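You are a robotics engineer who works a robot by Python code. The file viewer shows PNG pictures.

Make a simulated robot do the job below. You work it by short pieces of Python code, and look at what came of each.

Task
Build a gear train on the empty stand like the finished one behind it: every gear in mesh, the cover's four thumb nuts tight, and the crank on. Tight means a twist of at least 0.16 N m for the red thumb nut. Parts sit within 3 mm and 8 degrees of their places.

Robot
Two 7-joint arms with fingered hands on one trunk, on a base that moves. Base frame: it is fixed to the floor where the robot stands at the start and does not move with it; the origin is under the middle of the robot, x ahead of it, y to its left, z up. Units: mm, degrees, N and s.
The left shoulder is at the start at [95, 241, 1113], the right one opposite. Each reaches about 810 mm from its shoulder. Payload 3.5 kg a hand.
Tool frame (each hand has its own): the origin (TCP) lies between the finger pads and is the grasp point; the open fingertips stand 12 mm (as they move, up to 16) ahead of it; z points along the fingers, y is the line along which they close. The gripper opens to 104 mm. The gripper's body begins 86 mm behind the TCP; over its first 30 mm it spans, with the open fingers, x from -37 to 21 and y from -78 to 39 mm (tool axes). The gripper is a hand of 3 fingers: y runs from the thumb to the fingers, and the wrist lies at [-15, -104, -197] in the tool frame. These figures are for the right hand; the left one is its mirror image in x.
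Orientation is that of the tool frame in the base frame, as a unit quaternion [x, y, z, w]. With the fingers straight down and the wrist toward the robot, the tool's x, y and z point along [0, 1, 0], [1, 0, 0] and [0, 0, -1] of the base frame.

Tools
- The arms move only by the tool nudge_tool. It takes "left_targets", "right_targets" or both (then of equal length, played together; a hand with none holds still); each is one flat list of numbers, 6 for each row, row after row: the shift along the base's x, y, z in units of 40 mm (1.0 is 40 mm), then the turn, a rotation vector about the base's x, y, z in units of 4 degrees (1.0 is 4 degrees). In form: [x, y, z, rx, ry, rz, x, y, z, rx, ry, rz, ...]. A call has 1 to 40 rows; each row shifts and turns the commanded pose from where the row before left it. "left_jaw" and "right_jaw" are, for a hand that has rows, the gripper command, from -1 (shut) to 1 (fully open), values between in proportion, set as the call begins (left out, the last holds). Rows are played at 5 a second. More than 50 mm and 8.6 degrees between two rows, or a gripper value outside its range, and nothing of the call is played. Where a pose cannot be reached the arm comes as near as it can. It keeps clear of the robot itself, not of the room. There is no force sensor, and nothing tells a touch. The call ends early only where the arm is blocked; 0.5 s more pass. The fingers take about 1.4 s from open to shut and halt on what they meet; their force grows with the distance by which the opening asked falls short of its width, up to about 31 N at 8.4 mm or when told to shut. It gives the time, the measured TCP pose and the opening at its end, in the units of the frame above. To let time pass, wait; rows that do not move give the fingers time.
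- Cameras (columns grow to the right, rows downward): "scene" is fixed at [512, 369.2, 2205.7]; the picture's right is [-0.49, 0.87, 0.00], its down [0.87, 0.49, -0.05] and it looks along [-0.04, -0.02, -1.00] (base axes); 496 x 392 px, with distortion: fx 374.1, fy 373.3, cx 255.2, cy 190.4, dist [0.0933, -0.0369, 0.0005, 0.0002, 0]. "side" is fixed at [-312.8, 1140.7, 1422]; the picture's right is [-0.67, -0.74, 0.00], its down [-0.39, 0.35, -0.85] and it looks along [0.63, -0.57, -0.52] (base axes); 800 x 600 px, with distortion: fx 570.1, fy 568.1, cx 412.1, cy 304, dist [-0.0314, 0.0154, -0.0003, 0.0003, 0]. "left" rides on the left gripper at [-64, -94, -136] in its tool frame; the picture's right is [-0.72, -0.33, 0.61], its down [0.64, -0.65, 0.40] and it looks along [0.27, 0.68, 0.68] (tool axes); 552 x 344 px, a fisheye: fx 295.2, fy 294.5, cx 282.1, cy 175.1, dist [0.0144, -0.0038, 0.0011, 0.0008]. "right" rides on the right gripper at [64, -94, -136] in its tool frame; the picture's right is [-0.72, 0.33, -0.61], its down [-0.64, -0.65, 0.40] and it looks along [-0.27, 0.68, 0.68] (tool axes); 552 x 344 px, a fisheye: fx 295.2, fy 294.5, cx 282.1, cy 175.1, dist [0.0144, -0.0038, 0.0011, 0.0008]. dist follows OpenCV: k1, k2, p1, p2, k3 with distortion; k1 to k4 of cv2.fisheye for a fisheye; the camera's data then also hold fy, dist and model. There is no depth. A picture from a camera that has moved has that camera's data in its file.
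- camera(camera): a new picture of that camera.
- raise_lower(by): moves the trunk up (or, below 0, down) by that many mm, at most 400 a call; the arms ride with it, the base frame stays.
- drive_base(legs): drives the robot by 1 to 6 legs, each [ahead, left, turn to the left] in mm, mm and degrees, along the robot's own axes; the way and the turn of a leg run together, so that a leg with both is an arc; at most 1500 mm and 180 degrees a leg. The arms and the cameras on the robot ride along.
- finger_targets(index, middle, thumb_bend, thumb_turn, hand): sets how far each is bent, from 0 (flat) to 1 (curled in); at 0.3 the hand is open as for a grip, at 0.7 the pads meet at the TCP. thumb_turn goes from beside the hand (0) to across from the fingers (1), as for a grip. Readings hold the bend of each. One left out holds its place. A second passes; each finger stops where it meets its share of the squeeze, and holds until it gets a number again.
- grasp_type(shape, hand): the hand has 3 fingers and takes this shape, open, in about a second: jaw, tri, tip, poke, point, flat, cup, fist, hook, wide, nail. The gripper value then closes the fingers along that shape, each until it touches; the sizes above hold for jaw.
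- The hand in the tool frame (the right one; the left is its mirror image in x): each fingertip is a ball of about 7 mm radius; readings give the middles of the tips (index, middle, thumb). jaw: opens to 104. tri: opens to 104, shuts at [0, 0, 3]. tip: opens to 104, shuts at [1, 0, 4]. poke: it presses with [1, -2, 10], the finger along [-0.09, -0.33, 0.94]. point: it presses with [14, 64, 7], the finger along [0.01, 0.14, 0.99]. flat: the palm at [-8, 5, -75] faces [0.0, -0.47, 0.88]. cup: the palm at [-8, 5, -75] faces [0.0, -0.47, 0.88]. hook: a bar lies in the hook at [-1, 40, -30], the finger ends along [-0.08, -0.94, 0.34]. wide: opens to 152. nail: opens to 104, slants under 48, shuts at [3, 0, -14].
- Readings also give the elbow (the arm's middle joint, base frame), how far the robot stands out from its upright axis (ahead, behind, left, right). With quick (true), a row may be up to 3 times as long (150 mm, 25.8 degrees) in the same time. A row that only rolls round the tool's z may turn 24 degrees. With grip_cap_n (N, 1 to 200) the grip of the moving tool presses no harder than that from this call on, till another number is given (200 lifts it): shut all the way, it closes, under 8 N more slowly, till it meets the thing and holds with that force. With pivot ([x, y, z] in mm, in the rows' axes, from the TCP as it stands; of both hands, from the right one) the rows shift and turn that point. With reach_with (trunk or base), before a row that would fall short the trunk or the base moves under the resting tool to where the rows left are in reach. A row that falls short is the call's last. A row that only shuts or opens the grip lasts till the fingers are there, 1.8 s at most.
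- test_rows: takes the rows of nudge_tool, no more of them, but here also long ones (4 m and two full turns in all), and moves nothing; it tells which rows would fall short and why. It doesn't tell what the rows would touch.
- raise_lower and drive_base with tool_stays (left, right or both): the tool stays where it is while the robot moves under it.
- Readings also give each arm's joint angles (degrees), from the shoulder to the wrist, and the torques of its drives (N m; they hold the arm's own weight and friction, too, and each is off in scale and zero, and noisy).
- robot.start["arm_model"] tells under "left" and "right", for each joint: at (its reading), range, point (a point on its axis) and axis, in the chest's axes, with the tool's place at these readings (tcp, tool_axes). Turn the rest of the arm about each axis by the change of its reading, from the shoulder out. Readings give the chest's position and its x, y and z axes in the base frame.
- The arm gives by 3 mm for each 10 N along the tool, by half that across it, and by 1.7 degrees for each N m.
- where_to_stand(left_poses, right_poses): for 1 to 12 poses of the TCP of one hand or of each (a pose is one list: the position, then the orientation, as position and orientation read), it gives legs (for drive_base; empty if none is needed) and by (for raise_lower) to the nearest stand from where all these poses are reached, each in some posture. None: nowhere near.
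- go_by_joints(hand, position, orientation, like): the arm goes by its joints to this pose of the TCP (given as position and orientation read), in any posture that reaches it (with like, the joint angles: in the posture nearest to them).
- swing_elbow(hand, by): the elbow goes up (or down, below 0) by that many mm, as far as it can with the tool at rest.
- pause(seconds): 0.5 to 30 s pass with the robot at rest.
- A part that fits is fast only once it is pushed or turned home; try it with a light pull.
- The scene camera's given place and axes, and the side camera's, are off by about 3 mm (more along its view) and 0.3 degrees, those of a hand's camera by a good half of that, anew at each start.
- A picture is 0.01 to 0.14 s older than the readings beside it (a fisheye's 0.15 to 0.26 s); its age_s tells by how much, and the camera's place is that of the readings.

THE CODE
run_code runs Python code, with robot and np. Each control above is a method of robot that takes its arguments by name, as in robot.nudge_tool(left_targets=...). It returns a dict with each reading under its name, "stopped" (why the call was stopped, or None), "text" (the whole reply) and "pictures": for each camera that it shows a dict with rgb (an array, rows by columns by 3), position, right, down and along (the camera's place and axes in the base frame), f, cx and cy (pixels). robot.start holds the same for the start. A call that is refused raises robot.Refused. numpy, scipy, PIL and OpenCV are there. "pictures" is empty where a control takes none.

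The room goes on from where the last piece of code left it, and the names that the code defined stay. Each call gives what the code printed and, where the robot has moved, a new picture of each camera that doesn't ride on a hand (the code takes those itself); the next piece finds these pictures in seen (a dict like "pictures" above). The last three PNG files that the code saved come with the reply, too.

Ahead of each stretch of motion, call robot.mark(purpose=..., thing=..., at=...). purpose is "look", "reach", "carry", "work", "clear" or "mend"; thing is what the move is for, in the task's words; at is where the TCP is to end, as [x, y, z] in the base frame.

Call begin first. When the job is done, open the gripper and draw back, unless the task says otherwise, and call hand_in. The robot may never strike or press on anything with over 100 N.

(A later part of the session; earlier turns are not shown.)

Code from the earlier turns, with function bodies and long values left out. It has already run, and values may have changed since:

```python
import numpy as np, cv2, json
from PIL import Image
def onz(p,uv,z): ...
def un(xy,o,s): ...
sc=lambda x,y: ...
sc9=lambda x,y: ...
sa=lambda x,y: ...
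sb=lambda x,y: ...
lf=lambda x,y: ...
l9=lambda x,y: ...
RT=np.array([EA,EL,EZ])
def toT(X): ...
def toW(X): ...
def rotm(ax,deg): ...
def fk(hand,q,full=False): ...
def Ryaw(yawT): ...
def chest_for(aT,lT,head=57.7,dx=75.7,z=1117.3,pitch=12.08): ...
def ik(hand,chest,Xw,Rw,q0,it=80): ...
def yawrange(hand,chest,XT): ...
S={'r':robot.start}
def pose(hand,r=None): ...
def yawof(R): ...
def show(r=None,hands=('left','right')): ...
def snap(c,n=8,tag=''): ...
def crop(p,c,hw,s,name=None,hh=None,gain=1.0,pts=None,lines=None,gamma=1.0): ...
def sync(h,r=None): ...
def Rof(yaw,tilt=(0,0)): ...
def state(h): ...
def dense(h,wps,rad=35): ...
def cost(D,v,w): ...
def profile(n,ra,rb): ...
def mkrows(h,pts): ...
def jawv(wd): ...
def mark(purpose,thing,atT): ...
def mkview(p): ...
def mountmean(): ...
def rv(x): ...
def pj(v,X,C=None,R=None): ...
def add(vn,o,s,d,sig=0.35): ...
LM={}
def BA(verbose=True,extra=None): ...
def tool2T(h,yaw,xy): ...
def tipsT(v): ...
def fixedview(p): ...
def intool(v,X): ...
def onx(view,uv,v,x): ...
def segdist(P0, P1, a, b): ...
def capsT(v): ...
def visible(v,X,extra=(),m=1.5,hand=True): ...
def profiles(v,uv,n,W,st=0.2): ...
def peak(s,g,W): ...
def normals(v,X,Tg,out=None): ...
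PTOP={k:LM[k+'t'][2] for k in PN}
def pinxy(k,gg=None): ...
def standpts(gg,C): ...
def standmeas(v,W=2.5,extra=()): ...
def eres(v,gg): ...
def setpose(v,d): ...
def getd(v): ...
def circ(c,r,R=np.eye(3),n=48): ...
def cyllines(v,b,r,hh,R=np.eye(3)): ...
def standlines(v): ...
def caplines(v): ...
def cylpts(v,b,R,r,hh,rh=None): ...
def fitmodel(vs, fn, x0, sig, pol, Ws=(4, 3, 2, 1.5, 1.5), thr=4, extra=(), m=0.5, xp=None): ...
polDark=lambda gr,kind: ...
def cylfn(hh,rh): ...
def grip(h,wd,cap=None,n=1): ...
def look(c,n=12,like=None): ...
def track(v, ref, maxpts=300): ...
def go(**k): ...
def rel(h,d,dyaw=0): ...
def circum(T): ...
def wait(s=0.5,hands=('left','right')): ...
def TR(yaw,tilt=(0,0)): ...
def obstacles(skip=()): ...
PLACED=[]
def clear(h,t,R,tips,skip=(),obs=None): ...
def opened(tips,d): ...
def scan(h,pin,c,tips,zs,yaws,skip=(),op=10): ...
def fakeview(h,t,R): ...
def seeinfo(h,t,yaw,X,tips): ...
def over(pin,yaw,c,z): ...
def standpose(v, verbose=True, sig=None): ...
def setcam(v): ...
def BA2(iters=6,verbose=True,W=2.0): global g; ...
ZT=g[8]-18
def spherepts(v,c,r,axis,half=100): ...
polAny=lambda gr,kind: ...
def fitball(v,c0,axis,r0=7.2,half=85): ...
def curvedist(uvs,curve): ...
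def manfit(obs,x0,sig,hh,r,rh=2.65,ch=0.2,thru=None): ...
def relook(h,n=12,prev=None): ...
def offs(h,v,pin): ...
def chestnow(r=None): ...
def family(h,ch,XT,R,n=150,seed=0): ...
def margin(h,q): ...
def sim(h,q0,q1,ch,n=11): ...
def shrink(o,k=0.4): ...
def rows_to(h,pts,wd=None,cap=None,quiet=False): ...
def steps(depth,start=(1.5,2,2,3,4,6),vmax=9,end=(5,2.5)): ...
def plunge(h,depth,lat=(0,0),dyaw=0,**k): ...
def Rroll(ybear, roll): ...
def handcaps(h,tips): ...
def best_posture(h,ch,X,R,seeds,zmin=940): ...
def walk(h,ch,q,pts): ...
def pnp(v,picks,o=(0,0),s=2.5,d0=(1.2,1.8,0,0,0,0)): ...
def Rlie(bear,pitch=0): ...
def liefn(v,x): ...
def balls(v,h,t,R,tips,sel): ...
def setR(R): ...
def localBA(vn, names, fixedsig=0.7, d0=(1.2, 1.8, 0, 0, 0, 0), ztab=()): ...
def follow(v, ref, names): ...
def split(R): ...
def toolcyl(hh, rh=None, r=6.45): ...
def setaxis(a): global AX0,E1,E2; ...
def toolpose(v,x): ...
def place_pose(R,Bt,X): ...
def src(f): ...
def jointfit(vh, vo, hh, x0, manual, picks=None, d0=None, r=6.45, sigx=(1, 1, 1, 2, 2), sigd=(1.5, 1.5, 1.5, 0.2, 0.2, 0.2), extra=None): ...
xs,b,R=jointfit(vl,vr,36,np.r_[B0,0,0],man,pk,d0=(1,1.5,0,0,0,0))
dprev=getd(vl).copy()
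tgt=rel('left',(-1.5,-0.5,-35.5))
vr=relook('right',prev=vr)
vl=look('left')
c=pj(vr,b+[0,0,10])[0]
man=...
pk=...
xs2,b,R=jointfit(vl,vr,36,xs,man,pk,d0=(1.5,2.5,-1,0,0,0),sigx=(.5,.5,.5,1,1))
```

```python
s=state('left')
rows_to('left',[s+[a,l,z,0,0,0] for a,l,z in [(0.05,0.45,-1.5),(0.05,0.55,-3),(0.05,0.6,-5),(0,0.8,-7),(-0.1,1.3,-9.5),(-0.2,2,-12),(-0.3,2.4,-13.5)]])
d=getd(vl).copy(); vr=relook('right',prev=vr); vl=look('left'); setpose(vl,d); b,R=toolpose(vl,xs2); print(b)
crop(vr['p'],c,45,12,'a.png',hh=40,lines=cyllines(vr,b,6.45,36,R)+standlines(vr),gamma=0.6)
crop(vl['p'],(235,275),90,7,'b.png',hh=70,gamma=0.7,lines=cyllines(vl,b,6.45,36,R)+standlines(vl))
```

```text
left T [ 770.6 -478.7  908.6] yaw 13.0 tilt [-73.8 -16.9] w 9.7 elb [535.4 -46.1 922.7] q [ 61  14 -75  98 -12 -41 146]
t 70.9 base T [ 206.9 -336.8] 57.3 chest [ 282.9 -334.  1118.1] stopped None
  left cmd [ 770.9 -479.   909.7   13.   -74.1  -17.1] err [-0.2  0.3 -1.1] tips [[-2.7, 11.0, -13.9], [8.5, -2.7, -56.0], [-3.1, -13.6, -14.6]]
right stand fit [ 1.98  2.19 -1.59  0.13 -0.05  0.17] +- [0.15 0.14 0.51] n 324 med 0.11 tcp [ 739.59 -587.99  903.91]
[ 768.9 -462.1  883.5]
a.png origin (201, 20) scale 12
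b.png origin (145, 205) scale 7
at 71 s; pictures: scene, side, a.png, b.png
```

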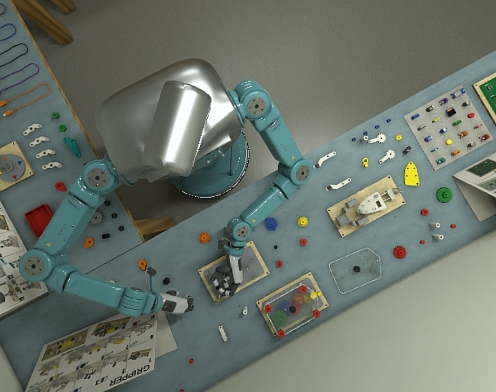

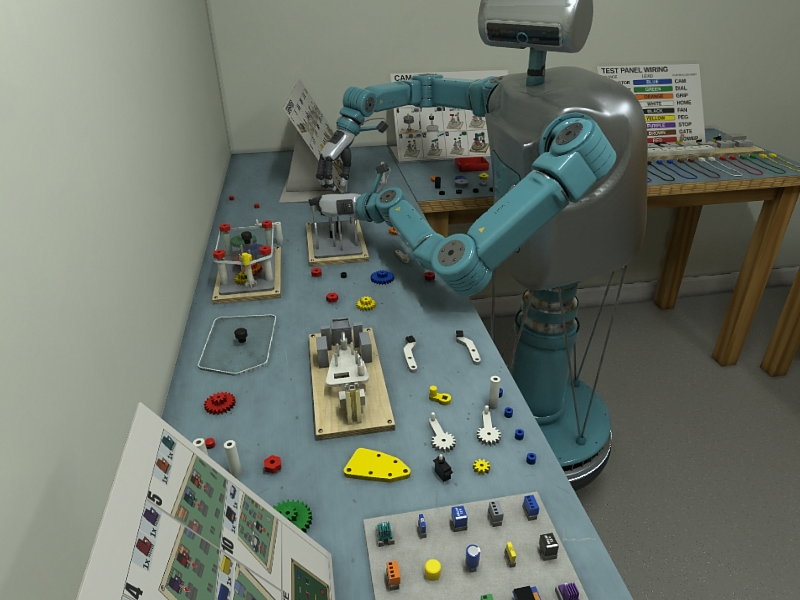

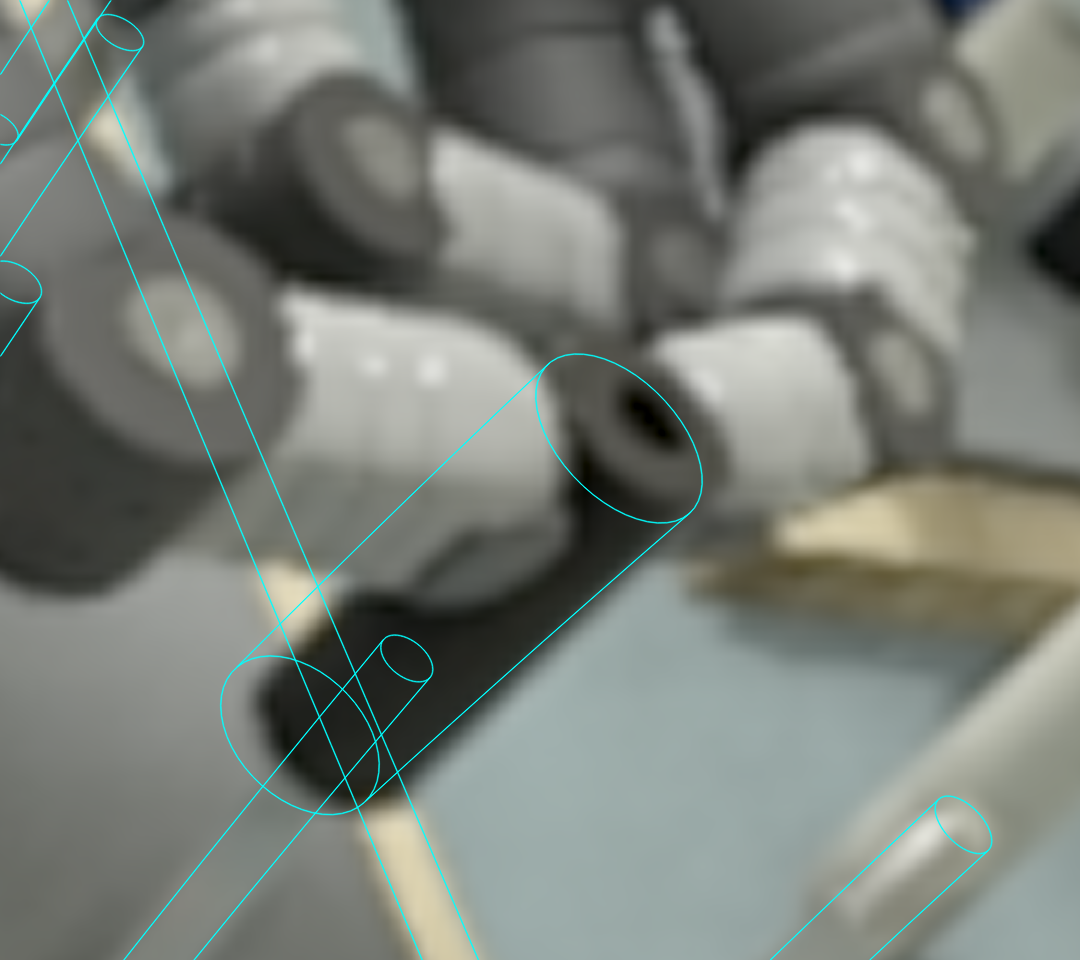

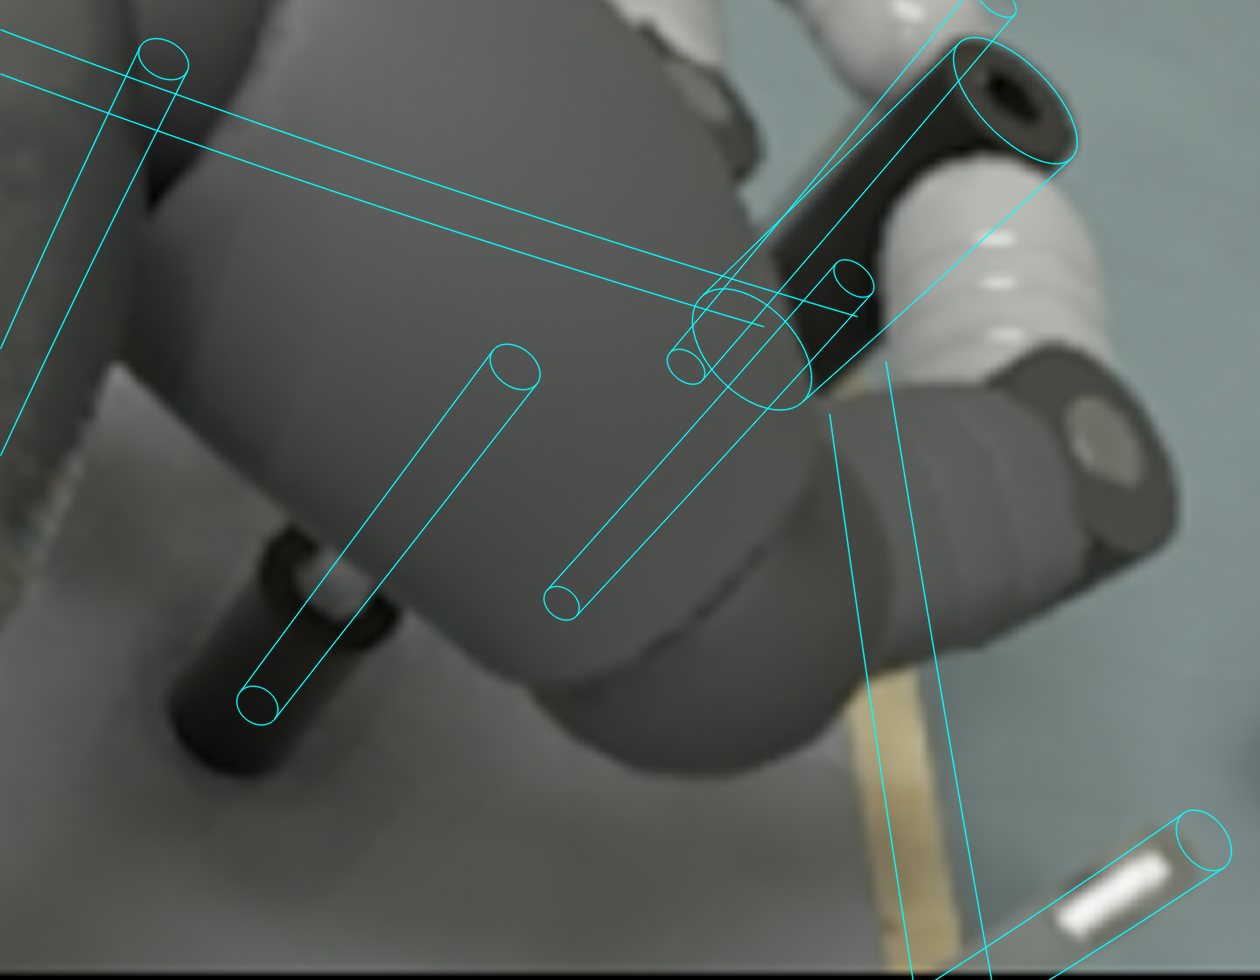

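```python
mark('clear','tall spacer',state('left'))
grip('left',24)
vr=relook('right',prev=vr)
crop(vr['p'],(225,85),70,7,'a.png',hh=65,lines=cyllines(vr,np.r_[pinxy('p5'),837.7],6.45,36),gamma=0.7)
```

```text
left T [ 770.6 -478.7  908.7] yaw 13.0 tilt [-73.8 -16.9] w 23.8 elb [535.4 -46.1 922.7] q [ 61  14 -75  98 -12 -41 146]
t 72.2 base T [ 206.9 -336.8] 57.3 chest [ 282.9 -334.  1118.1] stopped None
tips [[-1.9, 18.8, -13.4], [8.6, -4.5, -48.4], [-2.0, -20.0, -15.1]] bend [0.71, 0.94, 0.5, 1.0]
right stand fit [ 1.98  2.2  -1.67  0.12 -0.09  0.17] +- [0.15 0.13 0.51] n 326 med 0.12 tcp [ 739.58 -587.99  903.83]
a.png origin (155, 20) scale 7
at 72 s; pictures: scene, side, a.png
```

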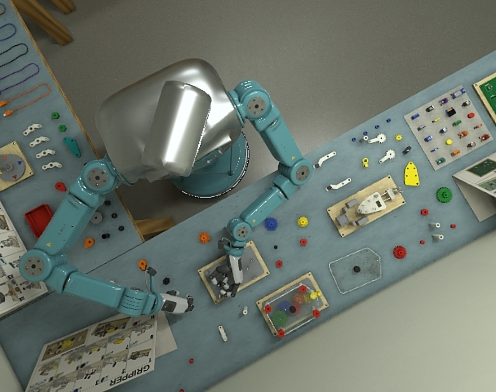

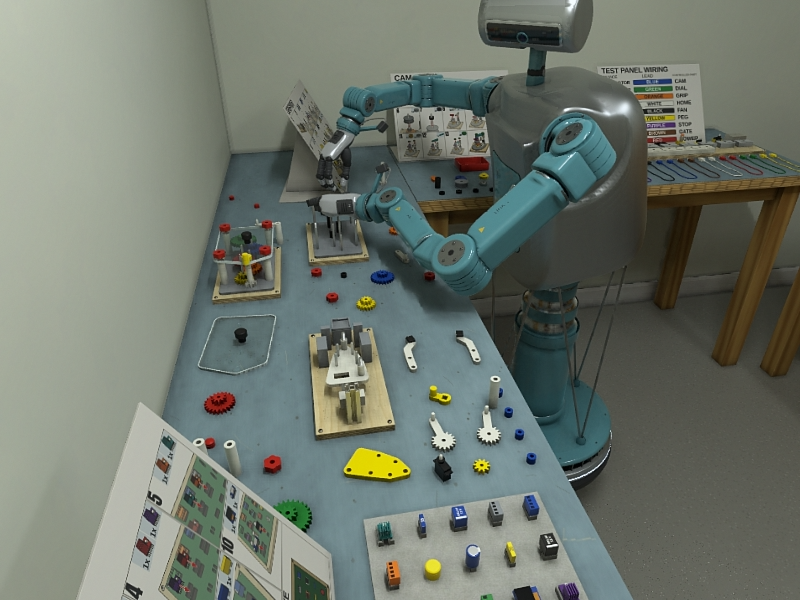

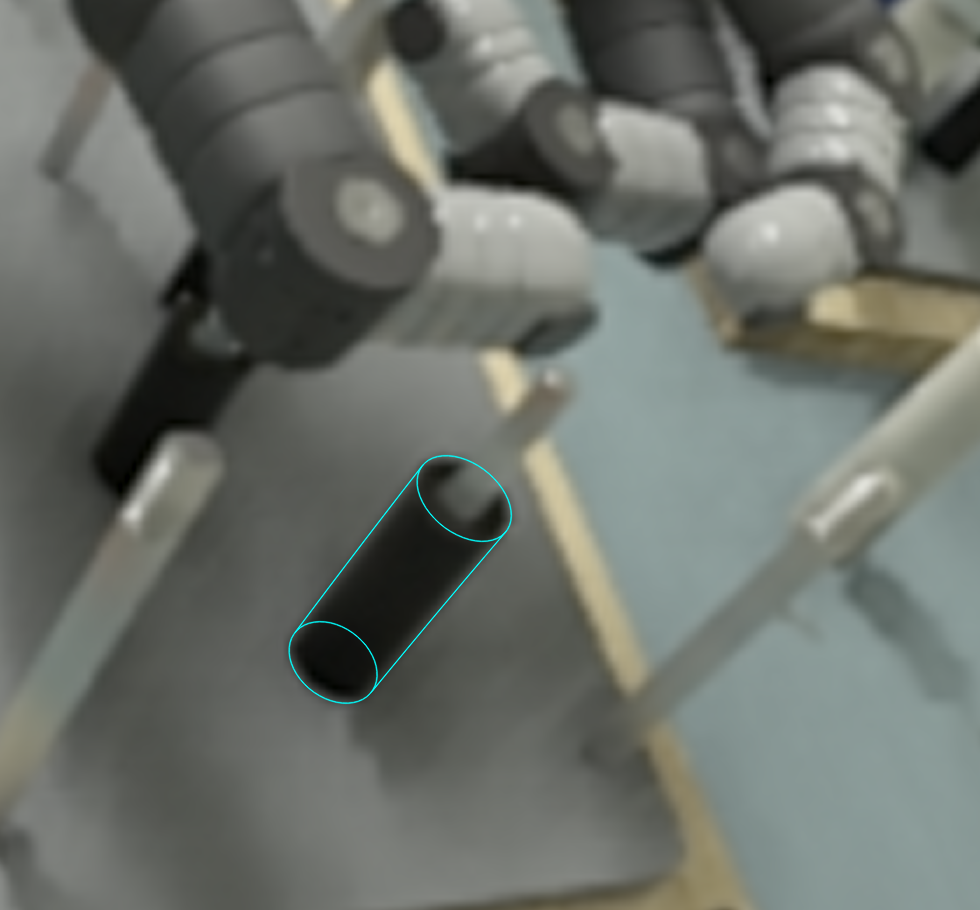

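```python
PLACED.append((np.r_[pinxy('p5'),838],np.r_[pinxy('p5'),868],6.5,'p5'))
def pathcheck(h,wps,rad=35,step=6,tips=None):
    D=dense(h,wps,rad); C=cost(D,42,8); u=np.arange(0,C[-1]+0.3,0.5); P=np.array([np.interp(u,C,D[:,i]) for i in range(6)]).T
    q=np.array(S['r'][h+'_joint angles']); ch=chestnow(); tips=tips or S['r'][h+'_fingertips']; worst=(1e9,)
    for i,p in enumerate(P):
        R=Rof(p[3],p[4:6]); q,e,el=ik(h,ch,toW(p[:3]),R,q); cl=clear(h,p[:3],RT@R,tips)
        if cl[0]<worst[0] and i>0: worst=(*cl,np.round(p))
        if i%step==0 or i==len(P)-1: print(h,np.round(p),'q',np.round(q).astype(int),'e %.1f'%e,'elbow',np.round(el),cl)
    print('worst',worst)
sp=np.array([752.85,-229.3]); PIN_N=np.array([-2.1,-0.7,-14])
yl=-50; o=TR(yl)@PIN_N; tl=np.r_[sp-o[:2]-[1,1.5],838]
Lw=[rel('left',(-2,3,35)),(762,-400,965,0,-50,-11),(755,-255,935,-42,-8,-2),(*tl[:2],880,yl,0,0),(*tl,yl,0,0)]
pathcheck('left',Lw)
Rw=[(670,-640,945,25),(587,-790,945,0),(584,-810,922,-3)]
pathcheck('right',Rw)
go(L=Lw,R=Rw,test=True)
p=fixedview(snap('side')); crop(p['p'],(440,150),150,4,'a.png',hh=100,pts=pj(p,np.array([[586,-808,888],[586,-808,820],[400,-900,1090],[400,-1100,1085],[400,-1100,820]])))
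```

```text
left [ 771. -479.  910.   13.  -74.  -17.] q [ 61  14 -75  98 -12 -41 146] e 0.0 elbow [535. -48. 924.] (9.1, 'p3')
left [ 764. -422.  959.    4.  -57.  -13.] q [ 80  25 -81 112  13 -52 128] e 0.0 elbow [ 570.    9. 1013.] (62.4, 'p3')
left [ 760. -362.  957.  -11.  -39.   -9.] q [ 95  35 -90 116  30 -48 106] e 0.0 elbow [ 566.   55. 1083.] (49.6, 's1')
left [ 757. -304.  945.  -28.  -22.   -5.] q [ 110   41 -103  115   51  -38   75] e 0.0 elbow [ 549.   81. 1142.] (68.2, 's2')
left [ 755. -247.  915.  -45.   -5.   -1.] q [ 120   41 -115  108   81  -34   32] e 0.0 elbow [ 542.   82. 1178.] (75.6, 'p0')
left [ 754. -230.  838.  -50.    0.    0.] q [ 113   38 -120  103   79  -30   23] e 0.0 elbow [ 555.   72. 1148.] (54.4, 'p0')
worst (26.9, 'p4', array([ 770., -477.,  931.,   13.,  -74.,  -17.]))
right [ 738. -590.  905.   36.    0.    0.] q [  90   66  -78  112 -100   57 -169] e 0.0 elbow [ 445. -840. 1089.] (83.3, 's4')
right [ 653. -670.  945.   20.    0.    0.] q [  93   90  -74  130 -100   60 -157] e 0.0 elbow [ 329. -876. 1117.] (171.0, 's4')
right [ 593. -781.  943.    2.    0.    0.] q [  92  112  -77  131  -98   56 -158] e 0.0 elbow [ 217. -865. 1135.] (296.8, 's4')
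right [ 584. -810.  922.   -3.    0.    0.] q [  91  115  -81  129 -101   51 -158] e 0.0 elbow [ 203. -860. 1137.] (325.0, 's4')
worst (90.9, 's4', array([ 723., -601.,  914.,   34.,    0.,    0.]))
16 rows: every row is in reach
left fingertips at the last pose, as now bent (base frame): [[617.0, 515.0, 852.0], [592.0, 523.0, 887.0], [578.0, 510.0, 853.0]]
right fingertips at the last pose, as now bent (base frame): [[1002.0, 77.0, 918.0], [1016.0, 67.0, 918.0], [985.0, 44.0, 919.0]]
a.png origin (290, 50) scale 4
at 72 s; pictures: scene, side, a.png
```

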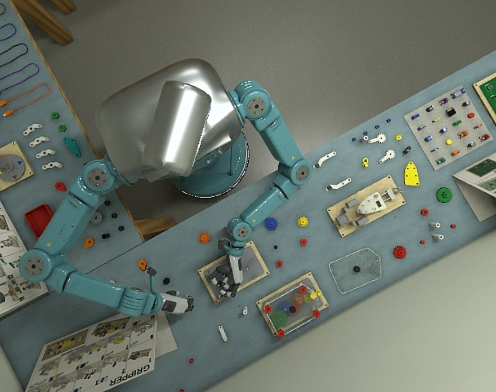

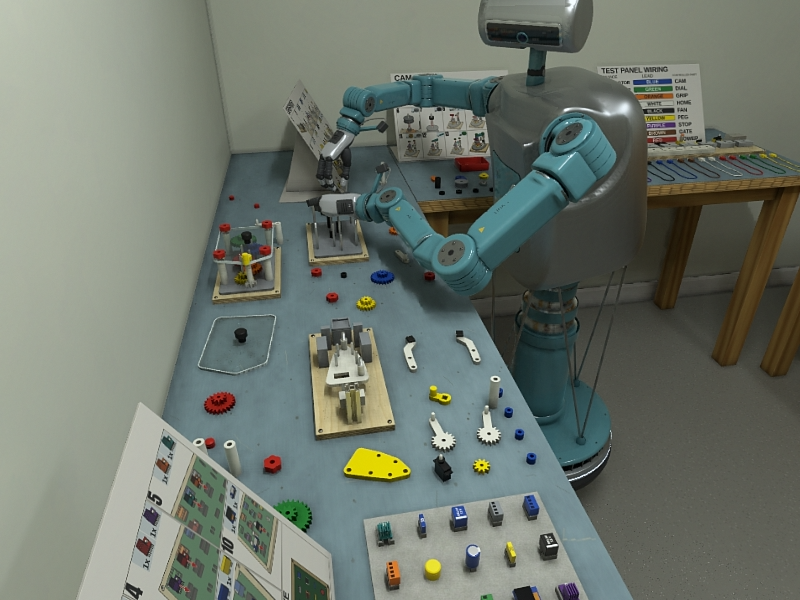

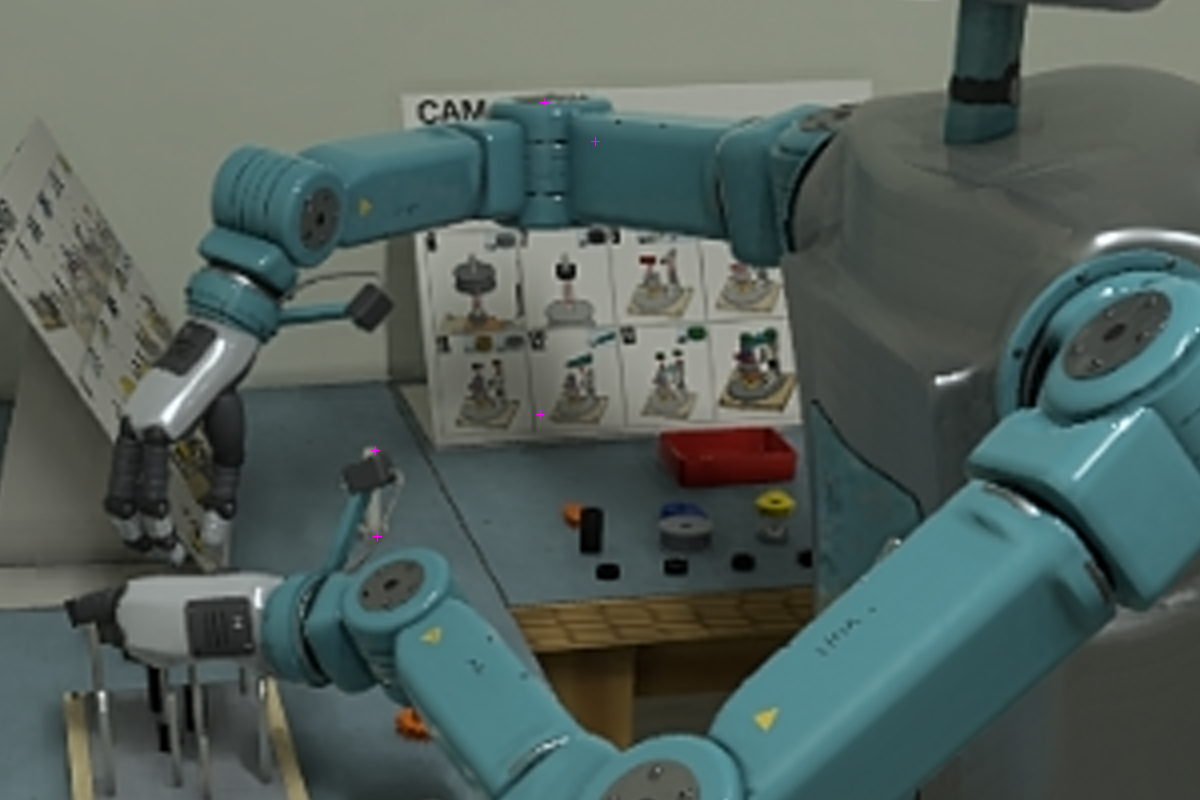

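```python
mark('reach','short spacer',np.r_[tl[:2],813.5])
go(L=Lw,R=Rw,lw=26,rw=42)
vl=look('left'); vr=look('right'); setpose(vl,np.array([1,1.5,0,0,0,0])); setpose(vr,np.array([2,2,-1,0,0,0]))
standpose(vl,sig=np.array([2.5]*3+[0.25]*3))
crop(vl['p'],(276,172),276,2.5,'b.png',hh=172,lines=standlines(vl)+cyllines(vl,np.r_[sp,ZT],6.45,9),gamma=0.8)
crop(vr['p'],(276,172),276,2.5,'a.png',hh=172,lines=cyllines(vr,np.r_[586,-808,ZT],5,68),gamma=0.8)
```

```text
left T [ 752.7 -229.7  837.1] yaw -49.7 tilt [0.  0.1] w 25.9 elb [ 557.5   73.9 1149.6] q [ 114   38 -121  104   79  -30   24]
right T [ 582.  -809.9  921.2] yaw -3.2 tilt [0. 0.] w 39.7 elb [ 200.2 -858.2 1137.4] q [  90  115  -80  129 -100   51 -158]
t 75.8 base T [ 206.9 -336.8] 57.3 chest [ 282.5 -332.9 1115.3] stopped None
  left cmd [ 753.9 -230.   838.   -50.     0.     0. ] err [-1.2  0.3 -0.9] tips [[-2.7, 19.9, -13.9], [9.5, -3.2, -47.2], [-2.1, -21.4, -14.8]]
  right cmd [ 584. -810.  922.   -3.    0.    0.] err [-2.   0.1 -0.8] tips [[6.3, 27.8, 4.1], [-11.1, 27.8, 3.8], [-0.2, -29.0, 2.7]]
  > left joints allow a turn about the tool's z of: [0.0, 0.0]
  > right joints allow a turn about the tool's z of: [80.0, 0.0]
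left stand fit [ 2.14  2.53  2.22 -0.03  0.04 -0.19] +- [0.15 0.14 0.28] n 323 med 0.10 tcp [ 754.87 -227.19  839.32]
b.png origin (0, 0) scale 2.5
a.png origin (0, 0) scale 2.5
at 76 s; pictures: scene, side, b.png, a.png
```

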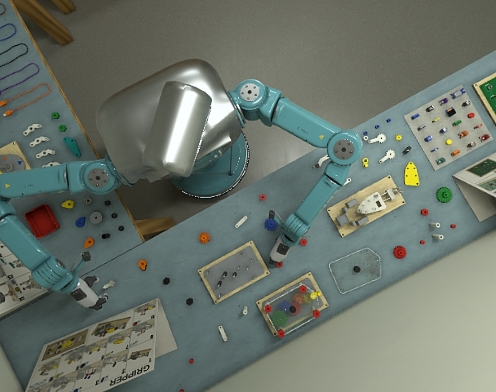

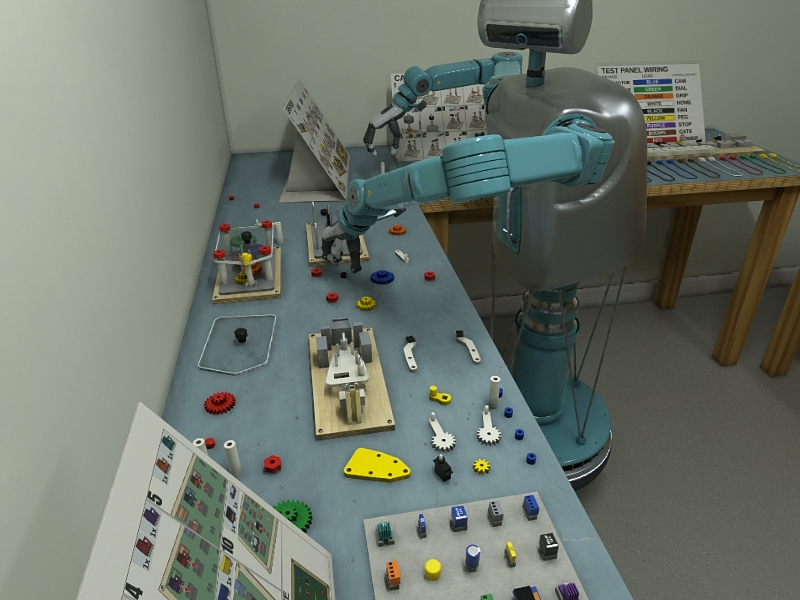

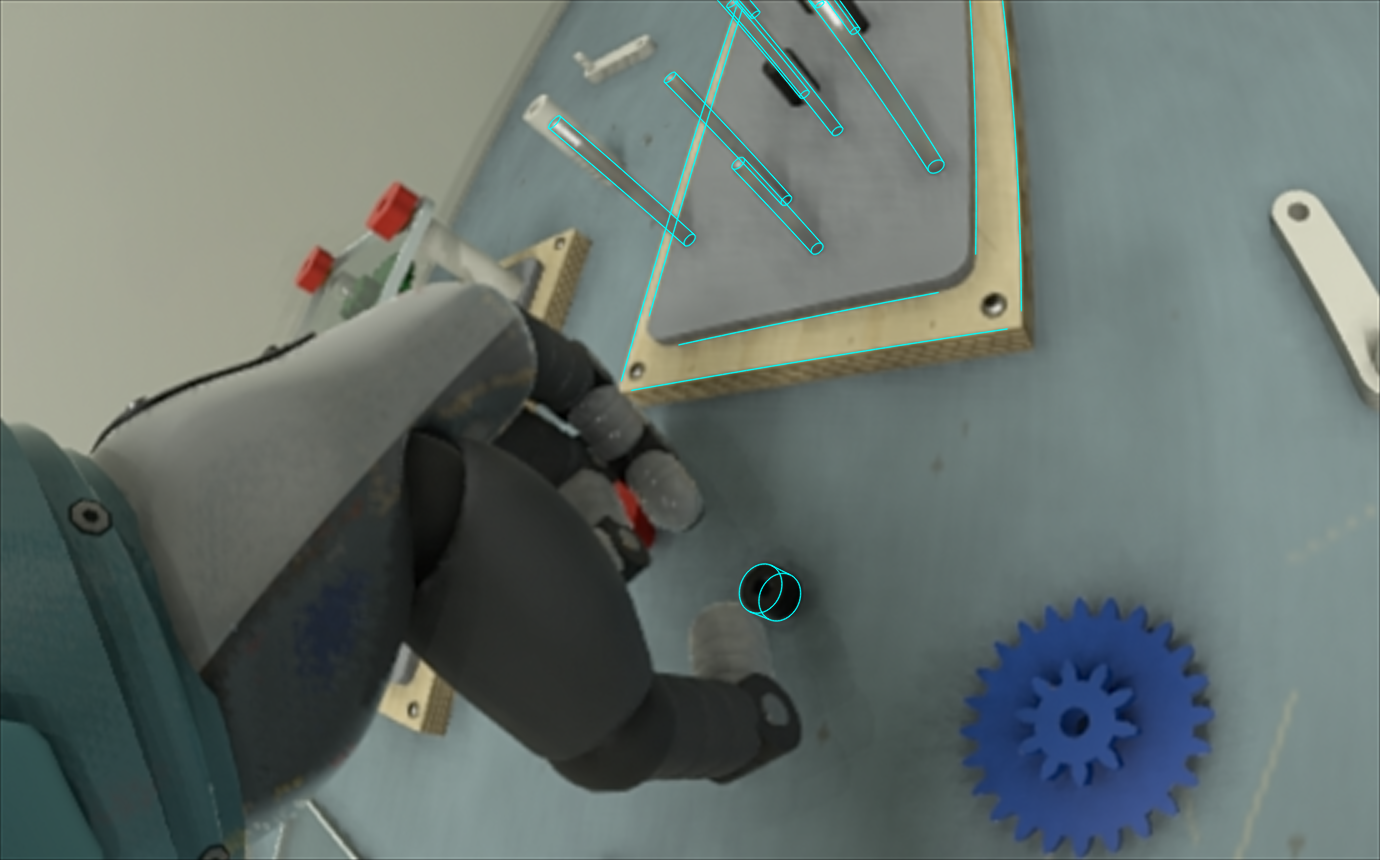

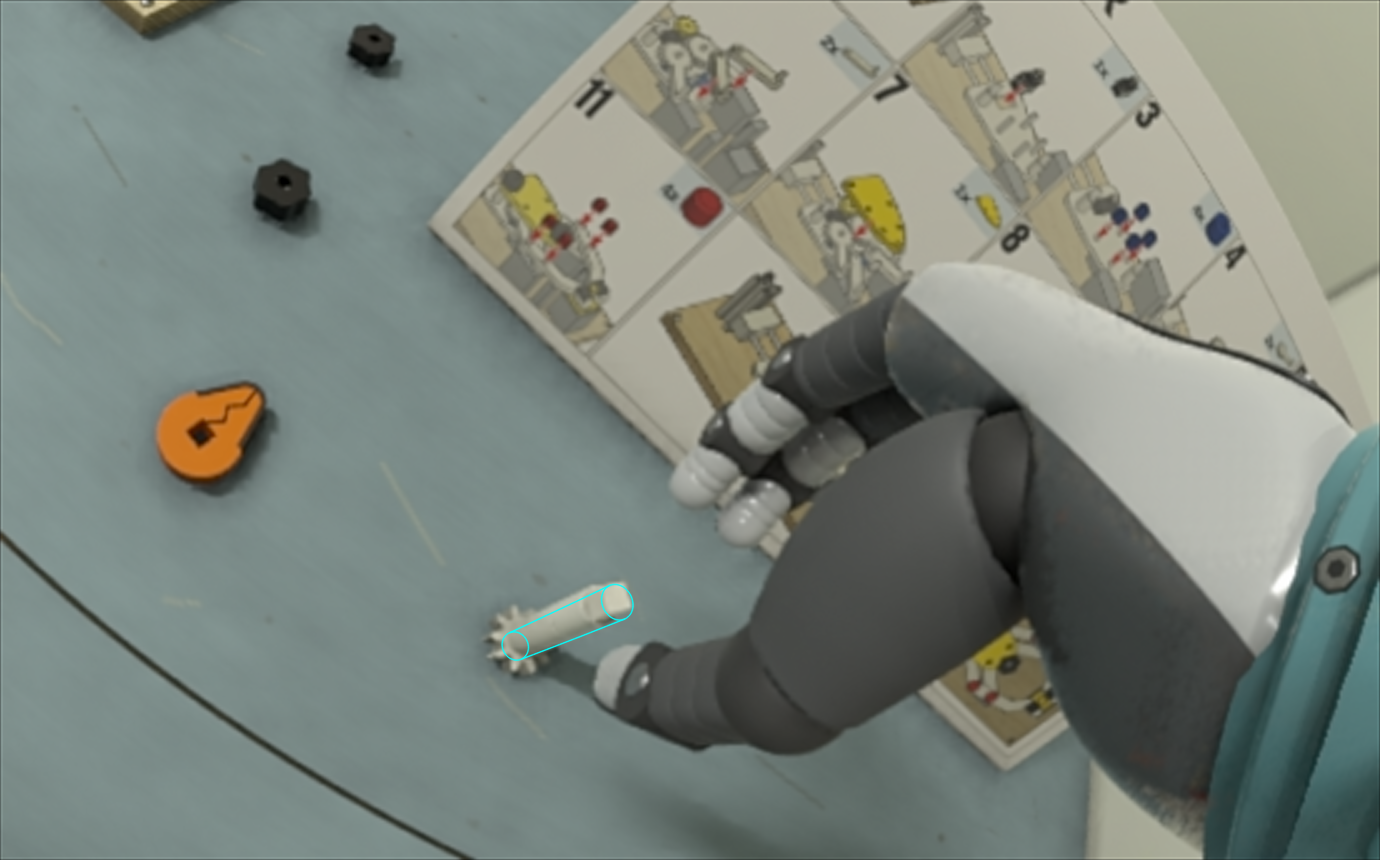

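```python
x,sd,ms,q=fitmodel([vl],cylfn(9,None),np.r_[sp,ZT,0,0,6.45],[3,3,0.2,0.1,0.1,0.1],polDark); print(x,sd,q); spx=x
print('spacer in tool',intool(vl,x[:3]))
crop(vl['p'],(434,290),56,10,'b.png',hh=54,gamma=0.7)
crop(vr['p'],(225,250),36,16,'a.png',hh=26,gamma=1.3)
crop(vl['p'],(306,236),24,16,'c.png',gamma=0.6,lines=cyllines(vl,x[:3],6.45,9))
print(S['r']['text'])
```

```text
[ 752.5 -229.6  819.7   -0.     0.     6.4] [0.2 0.1 0.2 0.1 0.1 0. ] (49, 0.16)
spacer in tool [-3.3  0.3 19.7]
b.png origin (378, 236) scale 10
a.png origin (189, 224) scale 16
c.png origin (282, 212) scale 16
time: 75.8
left_position: [596.4, 513.5, 837.1]
left_orientation: [0.656, 0.755, -0.001, 0.0]
left_grip_width: 25.9
left_shape: nail
left_bend: [0.71, 0.93, 0.5, 1.0]
left_fingertips: [[-2.7, 19.9, -13.9], [9.5, -3.2, -47.2], [-2.1, -21.4, -14.8]]
left_joint angles: [114.2, 38.0, -120.8, 103.9, 78.6, -29.8, 24.0]
left_joint torques: [12.15, -2.62, 5.31, -0.19, -0.28, 0.51, 0.13]
left_elbow: [235.4, 510.7, 1149.6]
right_position: [995.6, 59.2, 921.2]
right_orientation: [0.305, 0.953, 0.0, 0.0]
right_grip_width: 39.7
right_shape: jaw
right_bend: [0.54, 0.53, 0.55, 1.0]
right_fingertips: [[6.3, 27.8, 4.1], [-11.1, 27.8, 3.8], [-0.2, -29.0, 2.7]]
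right_joint angles: [90.3, 115.4, -80.4, 129.0, -99.7, 50.8, -158.2]
right_joint torques: [1.24, 1.93, 5.41, 0.2, -0.19, -0.43, 0.07]
right_elbow: [832.4, -289.4, 1137.4]
left joints allow a turn about the tool's z of: [0.0, 0.0]
right joints allow a turn about the tool's z of: [80.0, 0.0]
trunk travel left (down, up): [-211.0, 543.0]
robot x, y, heading: [395.2, -5.1, 57.3]
stands out: [590.0, 240.0, 481.0, 584.0]
chest position: [432.3, 60.9, 1115.3]
chest axes: [[0.5256, 0.8242, -0.2109], [-0.8431, 0.5377, 0.0], [0.1134, 0.1778, 0.9775]]
at 76 s; pictures: b.png, a.png, c.png
```

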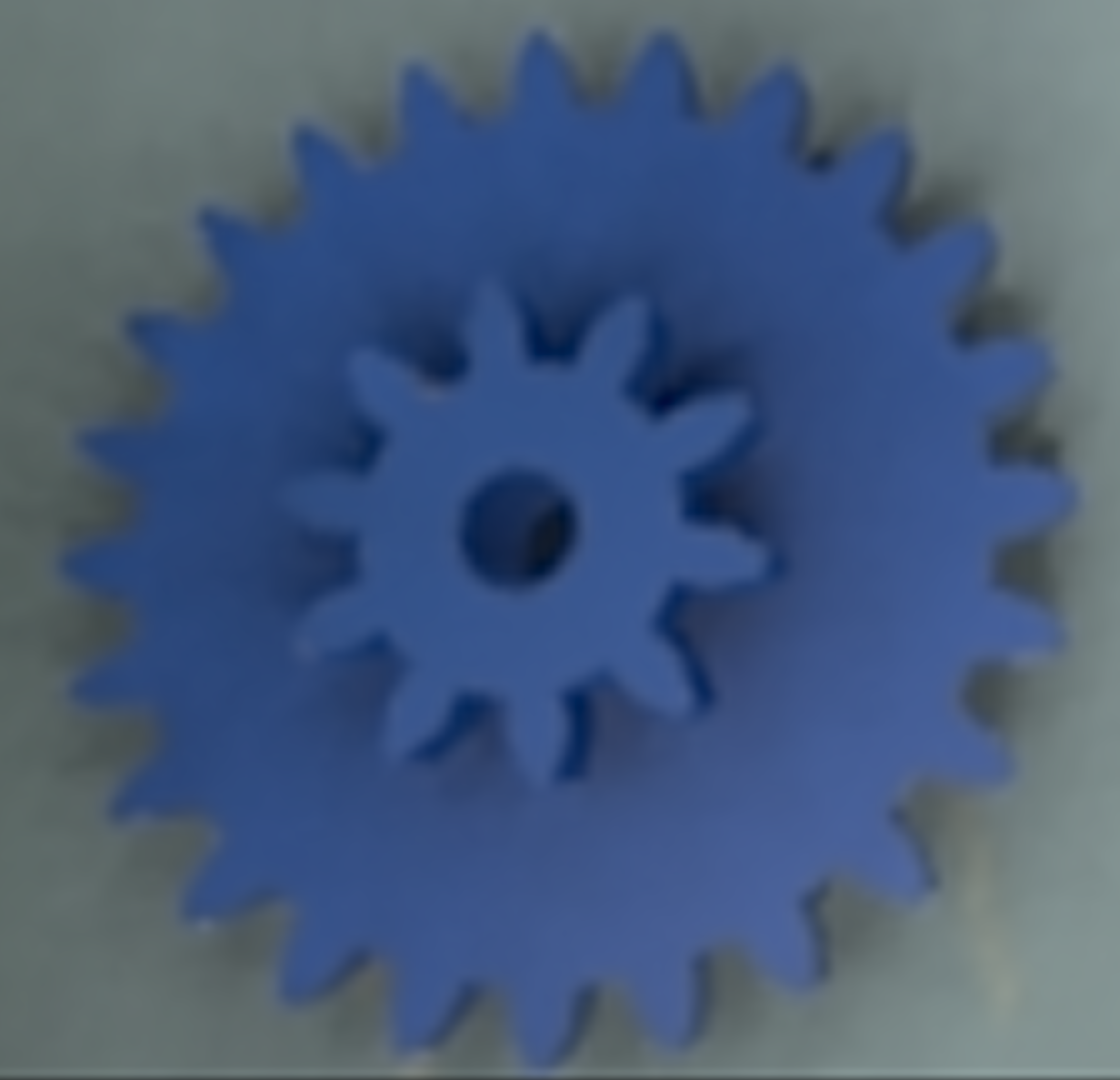

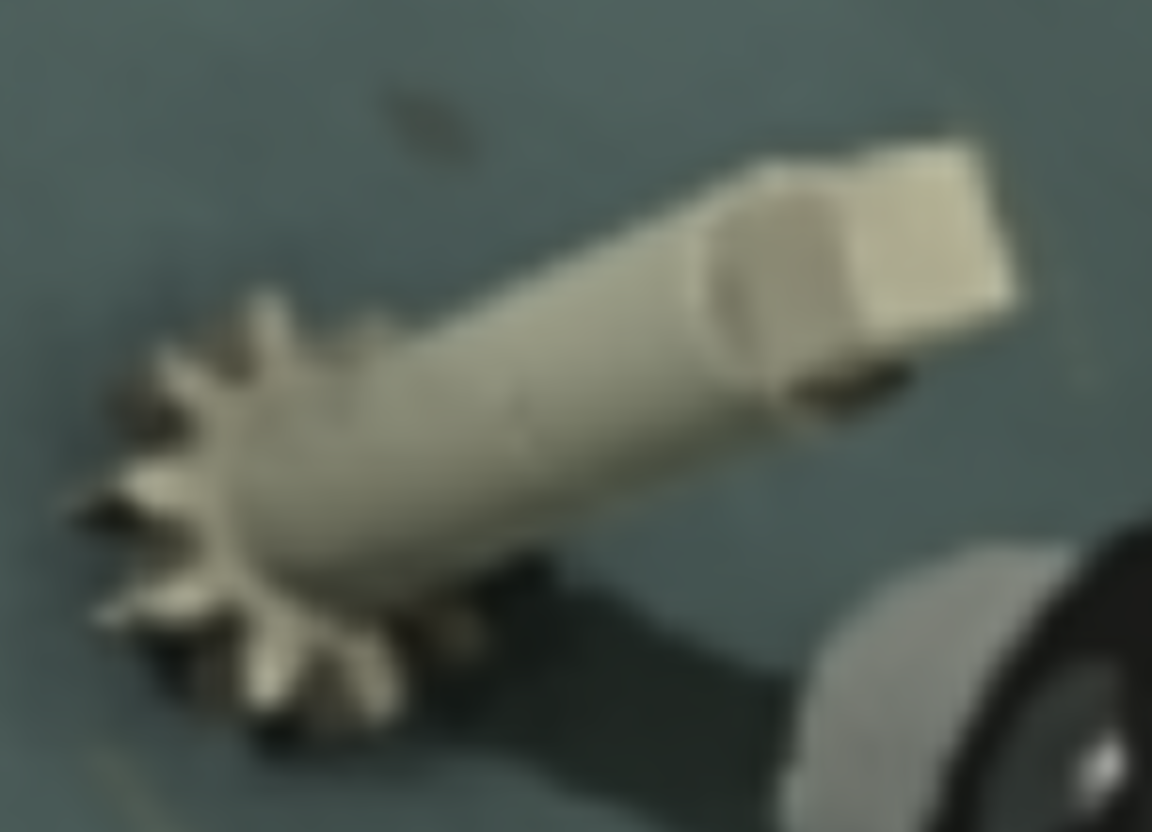

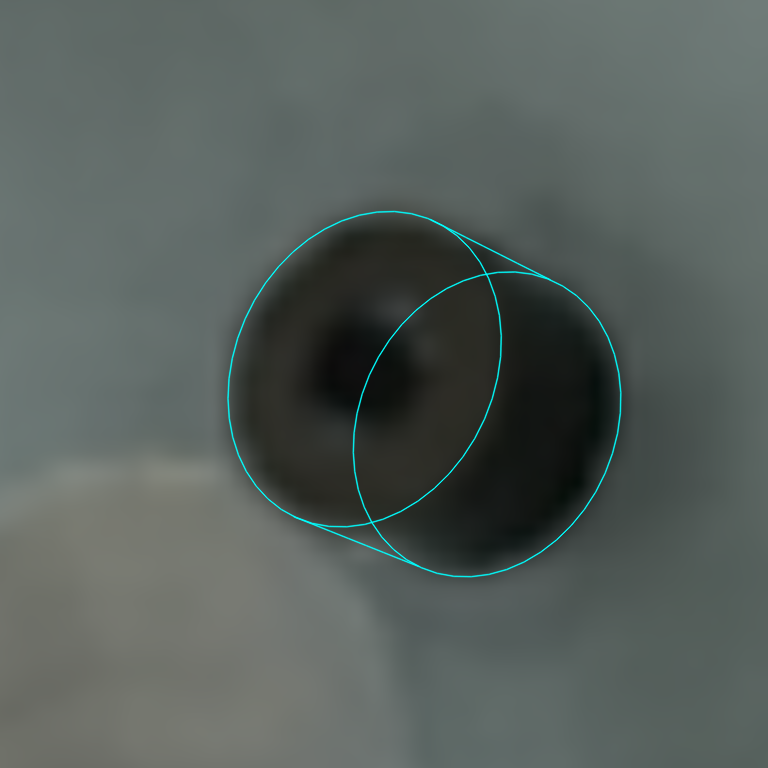

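```python
MOD=1.75
def gearpoly(N,ph,m=MOD,w=(1.15,1.1,0.75,0.25),add=1.0,ded=1.25):
    rp=m*N/2; rs=[rp-ded*m,rp-0.05*m,rp+0.5*add*m,rp+add*m]; out=[]
    for k in range(N):
        a=np.radians(ph)+2*np.pi*k/N; e=np.array([np.cos(a),np.sin(a)]); n=np.array([-e[1],e[0]])
        out+=[e*r-n*h for r,h in zip(rs,w)]+[e*r+n*h for r,h in list(zip(rs,w))[::-1]]
    return np.array(out)
def discpoly(r,n=40,c=(0,0)): a=np.arange(n)*2*np.pi/n; return np.c_[c[0]+r*np.cos(a),c[1]+r*np.sin(a)]
def render(v,prisms,b,R,box,ss=6,blur=0.75):
    # prisms: (poly,z0,z1); returns coverage image in box (x0,y0,w,h)
    x0,y0,w,h=box; im=np.zeros((h*ss,w*ss),np.uint8)
    f=lambda P,z:np.round(((pj(v,b+np.c_[P,np.full(len(P),z)]@R.T)-[x0,y0]+0.5)*ss-0.5)*16).astype(np.int32)
    for P,z0,z1 in prisms:
        A,B=f(P,z0),f(P,z1)
        cv2.fillPoly(im,[A],255,cv2.LINE_AA,4); cv2.fillPoly(im,[B],255,cv2.LINE_AA,4)
        A2,B2=np.roll(A,1,0),np.roll(B,1,0)
        for k in range(len(A)): cv2.fillConvexPoly(im,np.array([A[k],A2[k],B2[k],B[k]]),255,cv2.LINE_8,4)
    im=cv2.GaussianBlur(im.astype(np.float32)/255,(0,0),blur*ss); return cv2.resize(im,(w,h),interpolation=cv2.INTER_AREA)
def outlines(v,prisms,b,R,both=False):
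    L=[]
    for P,z0,z1 in prisms:
        P=np.r_[P,P[:1]]
        L.append(pj(v,b+np.c_[P,np.full(len(P),z1)]@R.T))
        if both: L.append((pj(v,b+np.c_[P,np.full(len(P),z0)]@R.T),(255,0,255)))
    return L
def rectify(v,b,R,z,hw,s=12,gamma=0.8,name=None,polys=None):
    # picture of the plane z of a part's frame: +a(x) up, +l(y) left
    n=int(2*hw*s); u=(np.arange(n)+0.5)/s-hw; Xl=np.stack(np.broadcast_arrays(-u[:,None],-u[None,:],z),-1).reshape(-1,3)
    uv=pj(v,b+Xl@R.T).reshape(n,n,2).astype(np.float32); im=cv2.remap(v['p']['img'].astype(np.float32),uv[...,0],uv[...,1],cv2.INTER_CUBIC)
    o=(255*(np.clip(im,0,255)/255)**gamma).astype(np.uint8).copy()
    for P in (polys or []):
        col=(0,255,255)
        if isinstance(P,tuple): P,col=P
        cv2.polylines(o,[np.round((np.c_[hw-P[:,1],hw-P[:,0]]*s-0.5)*16).astype(np.int32)],True,col,1,cv2.LINE_AA,4)
    if name: Image.fromarray(o).save(name)
    return o
hc=onz(vl,un((520,530),(378,236),10),ZT+17); print('hole',hc)
tipsW=[(540,30),(665,30),(790,65),(900,130),(990,225),(1047,350),(1075,495),(1060,630),(1008,770),(922,888),(808,985),(678,1045),(535,1068),(405,1050),(287,995),(188,912),(113,815),(72,695),(62,568),(78,438),(128,320),(203,210),(298,125),(413,62)]
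tipsP=[(488,283),(640,295),(750,405),(770,565),(690,713),(540,787),(393,765),(298,652),(280,493),(352,352)]
for zz in (6,7,8,9):
    X=onz(vl,np.array([un(p,(378,236),10) for p in tipsW]),ZT+zz); print(zz,circum(X-[670,-205,0]).round(2))
for zz in (15,16,17,18):
    X=onz(vl,np.array([un(p,(378,236),10) for p in tipsP]),ZT+zz); print(zz,circum(X-[670,-205,0]).round(2))
print(vl['C'])
X=onz(vr,np.array([un(p,(189,224),16) for p in [(265,293),(160,352),(115,490),(140,612),(262,707),(388,718),(375,318)]]),ZT+8); print(circum(X-[586,-808,0]).round(2))
for zz in (64,66,68,70): print(zz,onz(vr,np.array([un(p,(189,224),16) for p in [(838,170),(972,142),(1018,300),(862,332)]]),ZT+zz).mean(0))
```

```text
hole [ 670.2 -205.1  836.7]
6 [ 0.6 -0.4 26. ]
7 [ 0.5 -0.3 25.8]
8 [ 0.3 -0.3 25.6]
9 [ 0.1 -0.2 25.5]
15 [ 0.6 -0.2 12.1]
16 [ 0.4 -0.1 12. ]
17 [ 0.2 -0.1 11.9]
18 [-0.  -0.  11.8]
[ 642.9 -197.5  976.6]
[ 0.1  1.4 11.6]
64 [ 589.5 -808.9  883.7]
66 [ 588.4 -808.   885.7]
68 [ 587.2 -807.2  887.7]
70 [ 586.1 -806.4  889.7]
at 76 s; pictures: none, as the robot has not moved
```

```python
MOD=2.0
shb=np.array([586.1,-806.6,ZT]); print('shaft in tool',intool(vr,shb))
def shift_for(v,X,want):
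    # hand shift (T) so that point X comes to tool coordinates want
    return np.array(X)-(v['t']+v['Rt']@np.array(want,float))
dl=shift_for(vl,spx[:3],[-2.7,-1.0,-6.3]); dr=shift_for(vr,shb,[-2.5,0,55]); print(dl,dr)
dl[:2]=shrink(dl)
sl,sr=state('left'),state('right')
go(L=[rel('left',(dl[0],dl[1],-8)),rel('left',dl)],R=[rel('right',(dr[0],dr[1],-15)),rel('right',dr)],v=10,ra=1.5,rb=3,rad=6)
pl,pr=vl,vr
vl=relook('left',prev=vl); vr=look('right'); setpose(vr,getd(pr))
print('spacer in tool',intool(vl,spx[:3]),'shaft in tool',intool(vr,shb))
crop(vl['p'],(290,225),50,10,'b.png',hh=40,gamma=0.6,lines=cyllines(vl,spx[:3],6.45,9))
crop(vr['p'],(255,235),65,8,'a.png',hh=50,lines=cyllines(vr,shb,6.45,58))
```

```text
shaft in tool [  1.4   2.  100.5]
[  0.3  -1.4 -26. ] [  2.2   3.8 -45.5]
left T [ 753.7 -231.6  813.2] yaw -49.8 tilt [-0.1  0. ] w 26.0 elb [ 560.2   66.2 1133.6] q [ 110   37 -121  102   74  -28   26]
right T [ 584.3 -807.2  877.2] yaw -3.2 tilt [0. 0.] w 39.7 elb [ 214.2 -864.4 1136. ] q [  87  114  -88  129 -109   43 -153]
t 77.6 base T [ 206.8 -336.8] 57.3 chest [ 282.6 -333.  1115.3] stopped None
  left cmd [ 754.1 -231.   812.   -50.     0.     0. ] err [-0.5 -0.6  1.2] tips [[-2.7, 19.9, -13.9], [9.5, -3.2, -47.2], [-2.1, -21.4, -14.8]]
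  right cmd [ 586.2 -806.2  876.5   -3.     0.     0. ] err [-1.9 -1.   0.7] tips [[6.3, 27.8, 4.1], [-11.1, 27.8, 3.8], [-0.2, -29.0, 2.7]]
  > left joints allow a turn about the tool's z of: [0.0, -170.0]
  > right joints allow a turn about the tool's z of: [340.0, -10.0]
left stand fit [ 1.34  2.49  0.25  0.06 -0.04  0.02] +- [0.16 0.18 0.27] n 264 med 0.12 tcp [ 755.02 -229.11  813.45]
spacer in tool [-2.2 -1.3 -6.2] shaft in tool [-1.4 -0.1 56.5]
b.png origin (240, 185) scale 10
a.png origin (190, 185) scale 8
at 78 s; pictures: scene, side, b.png, a.png
```

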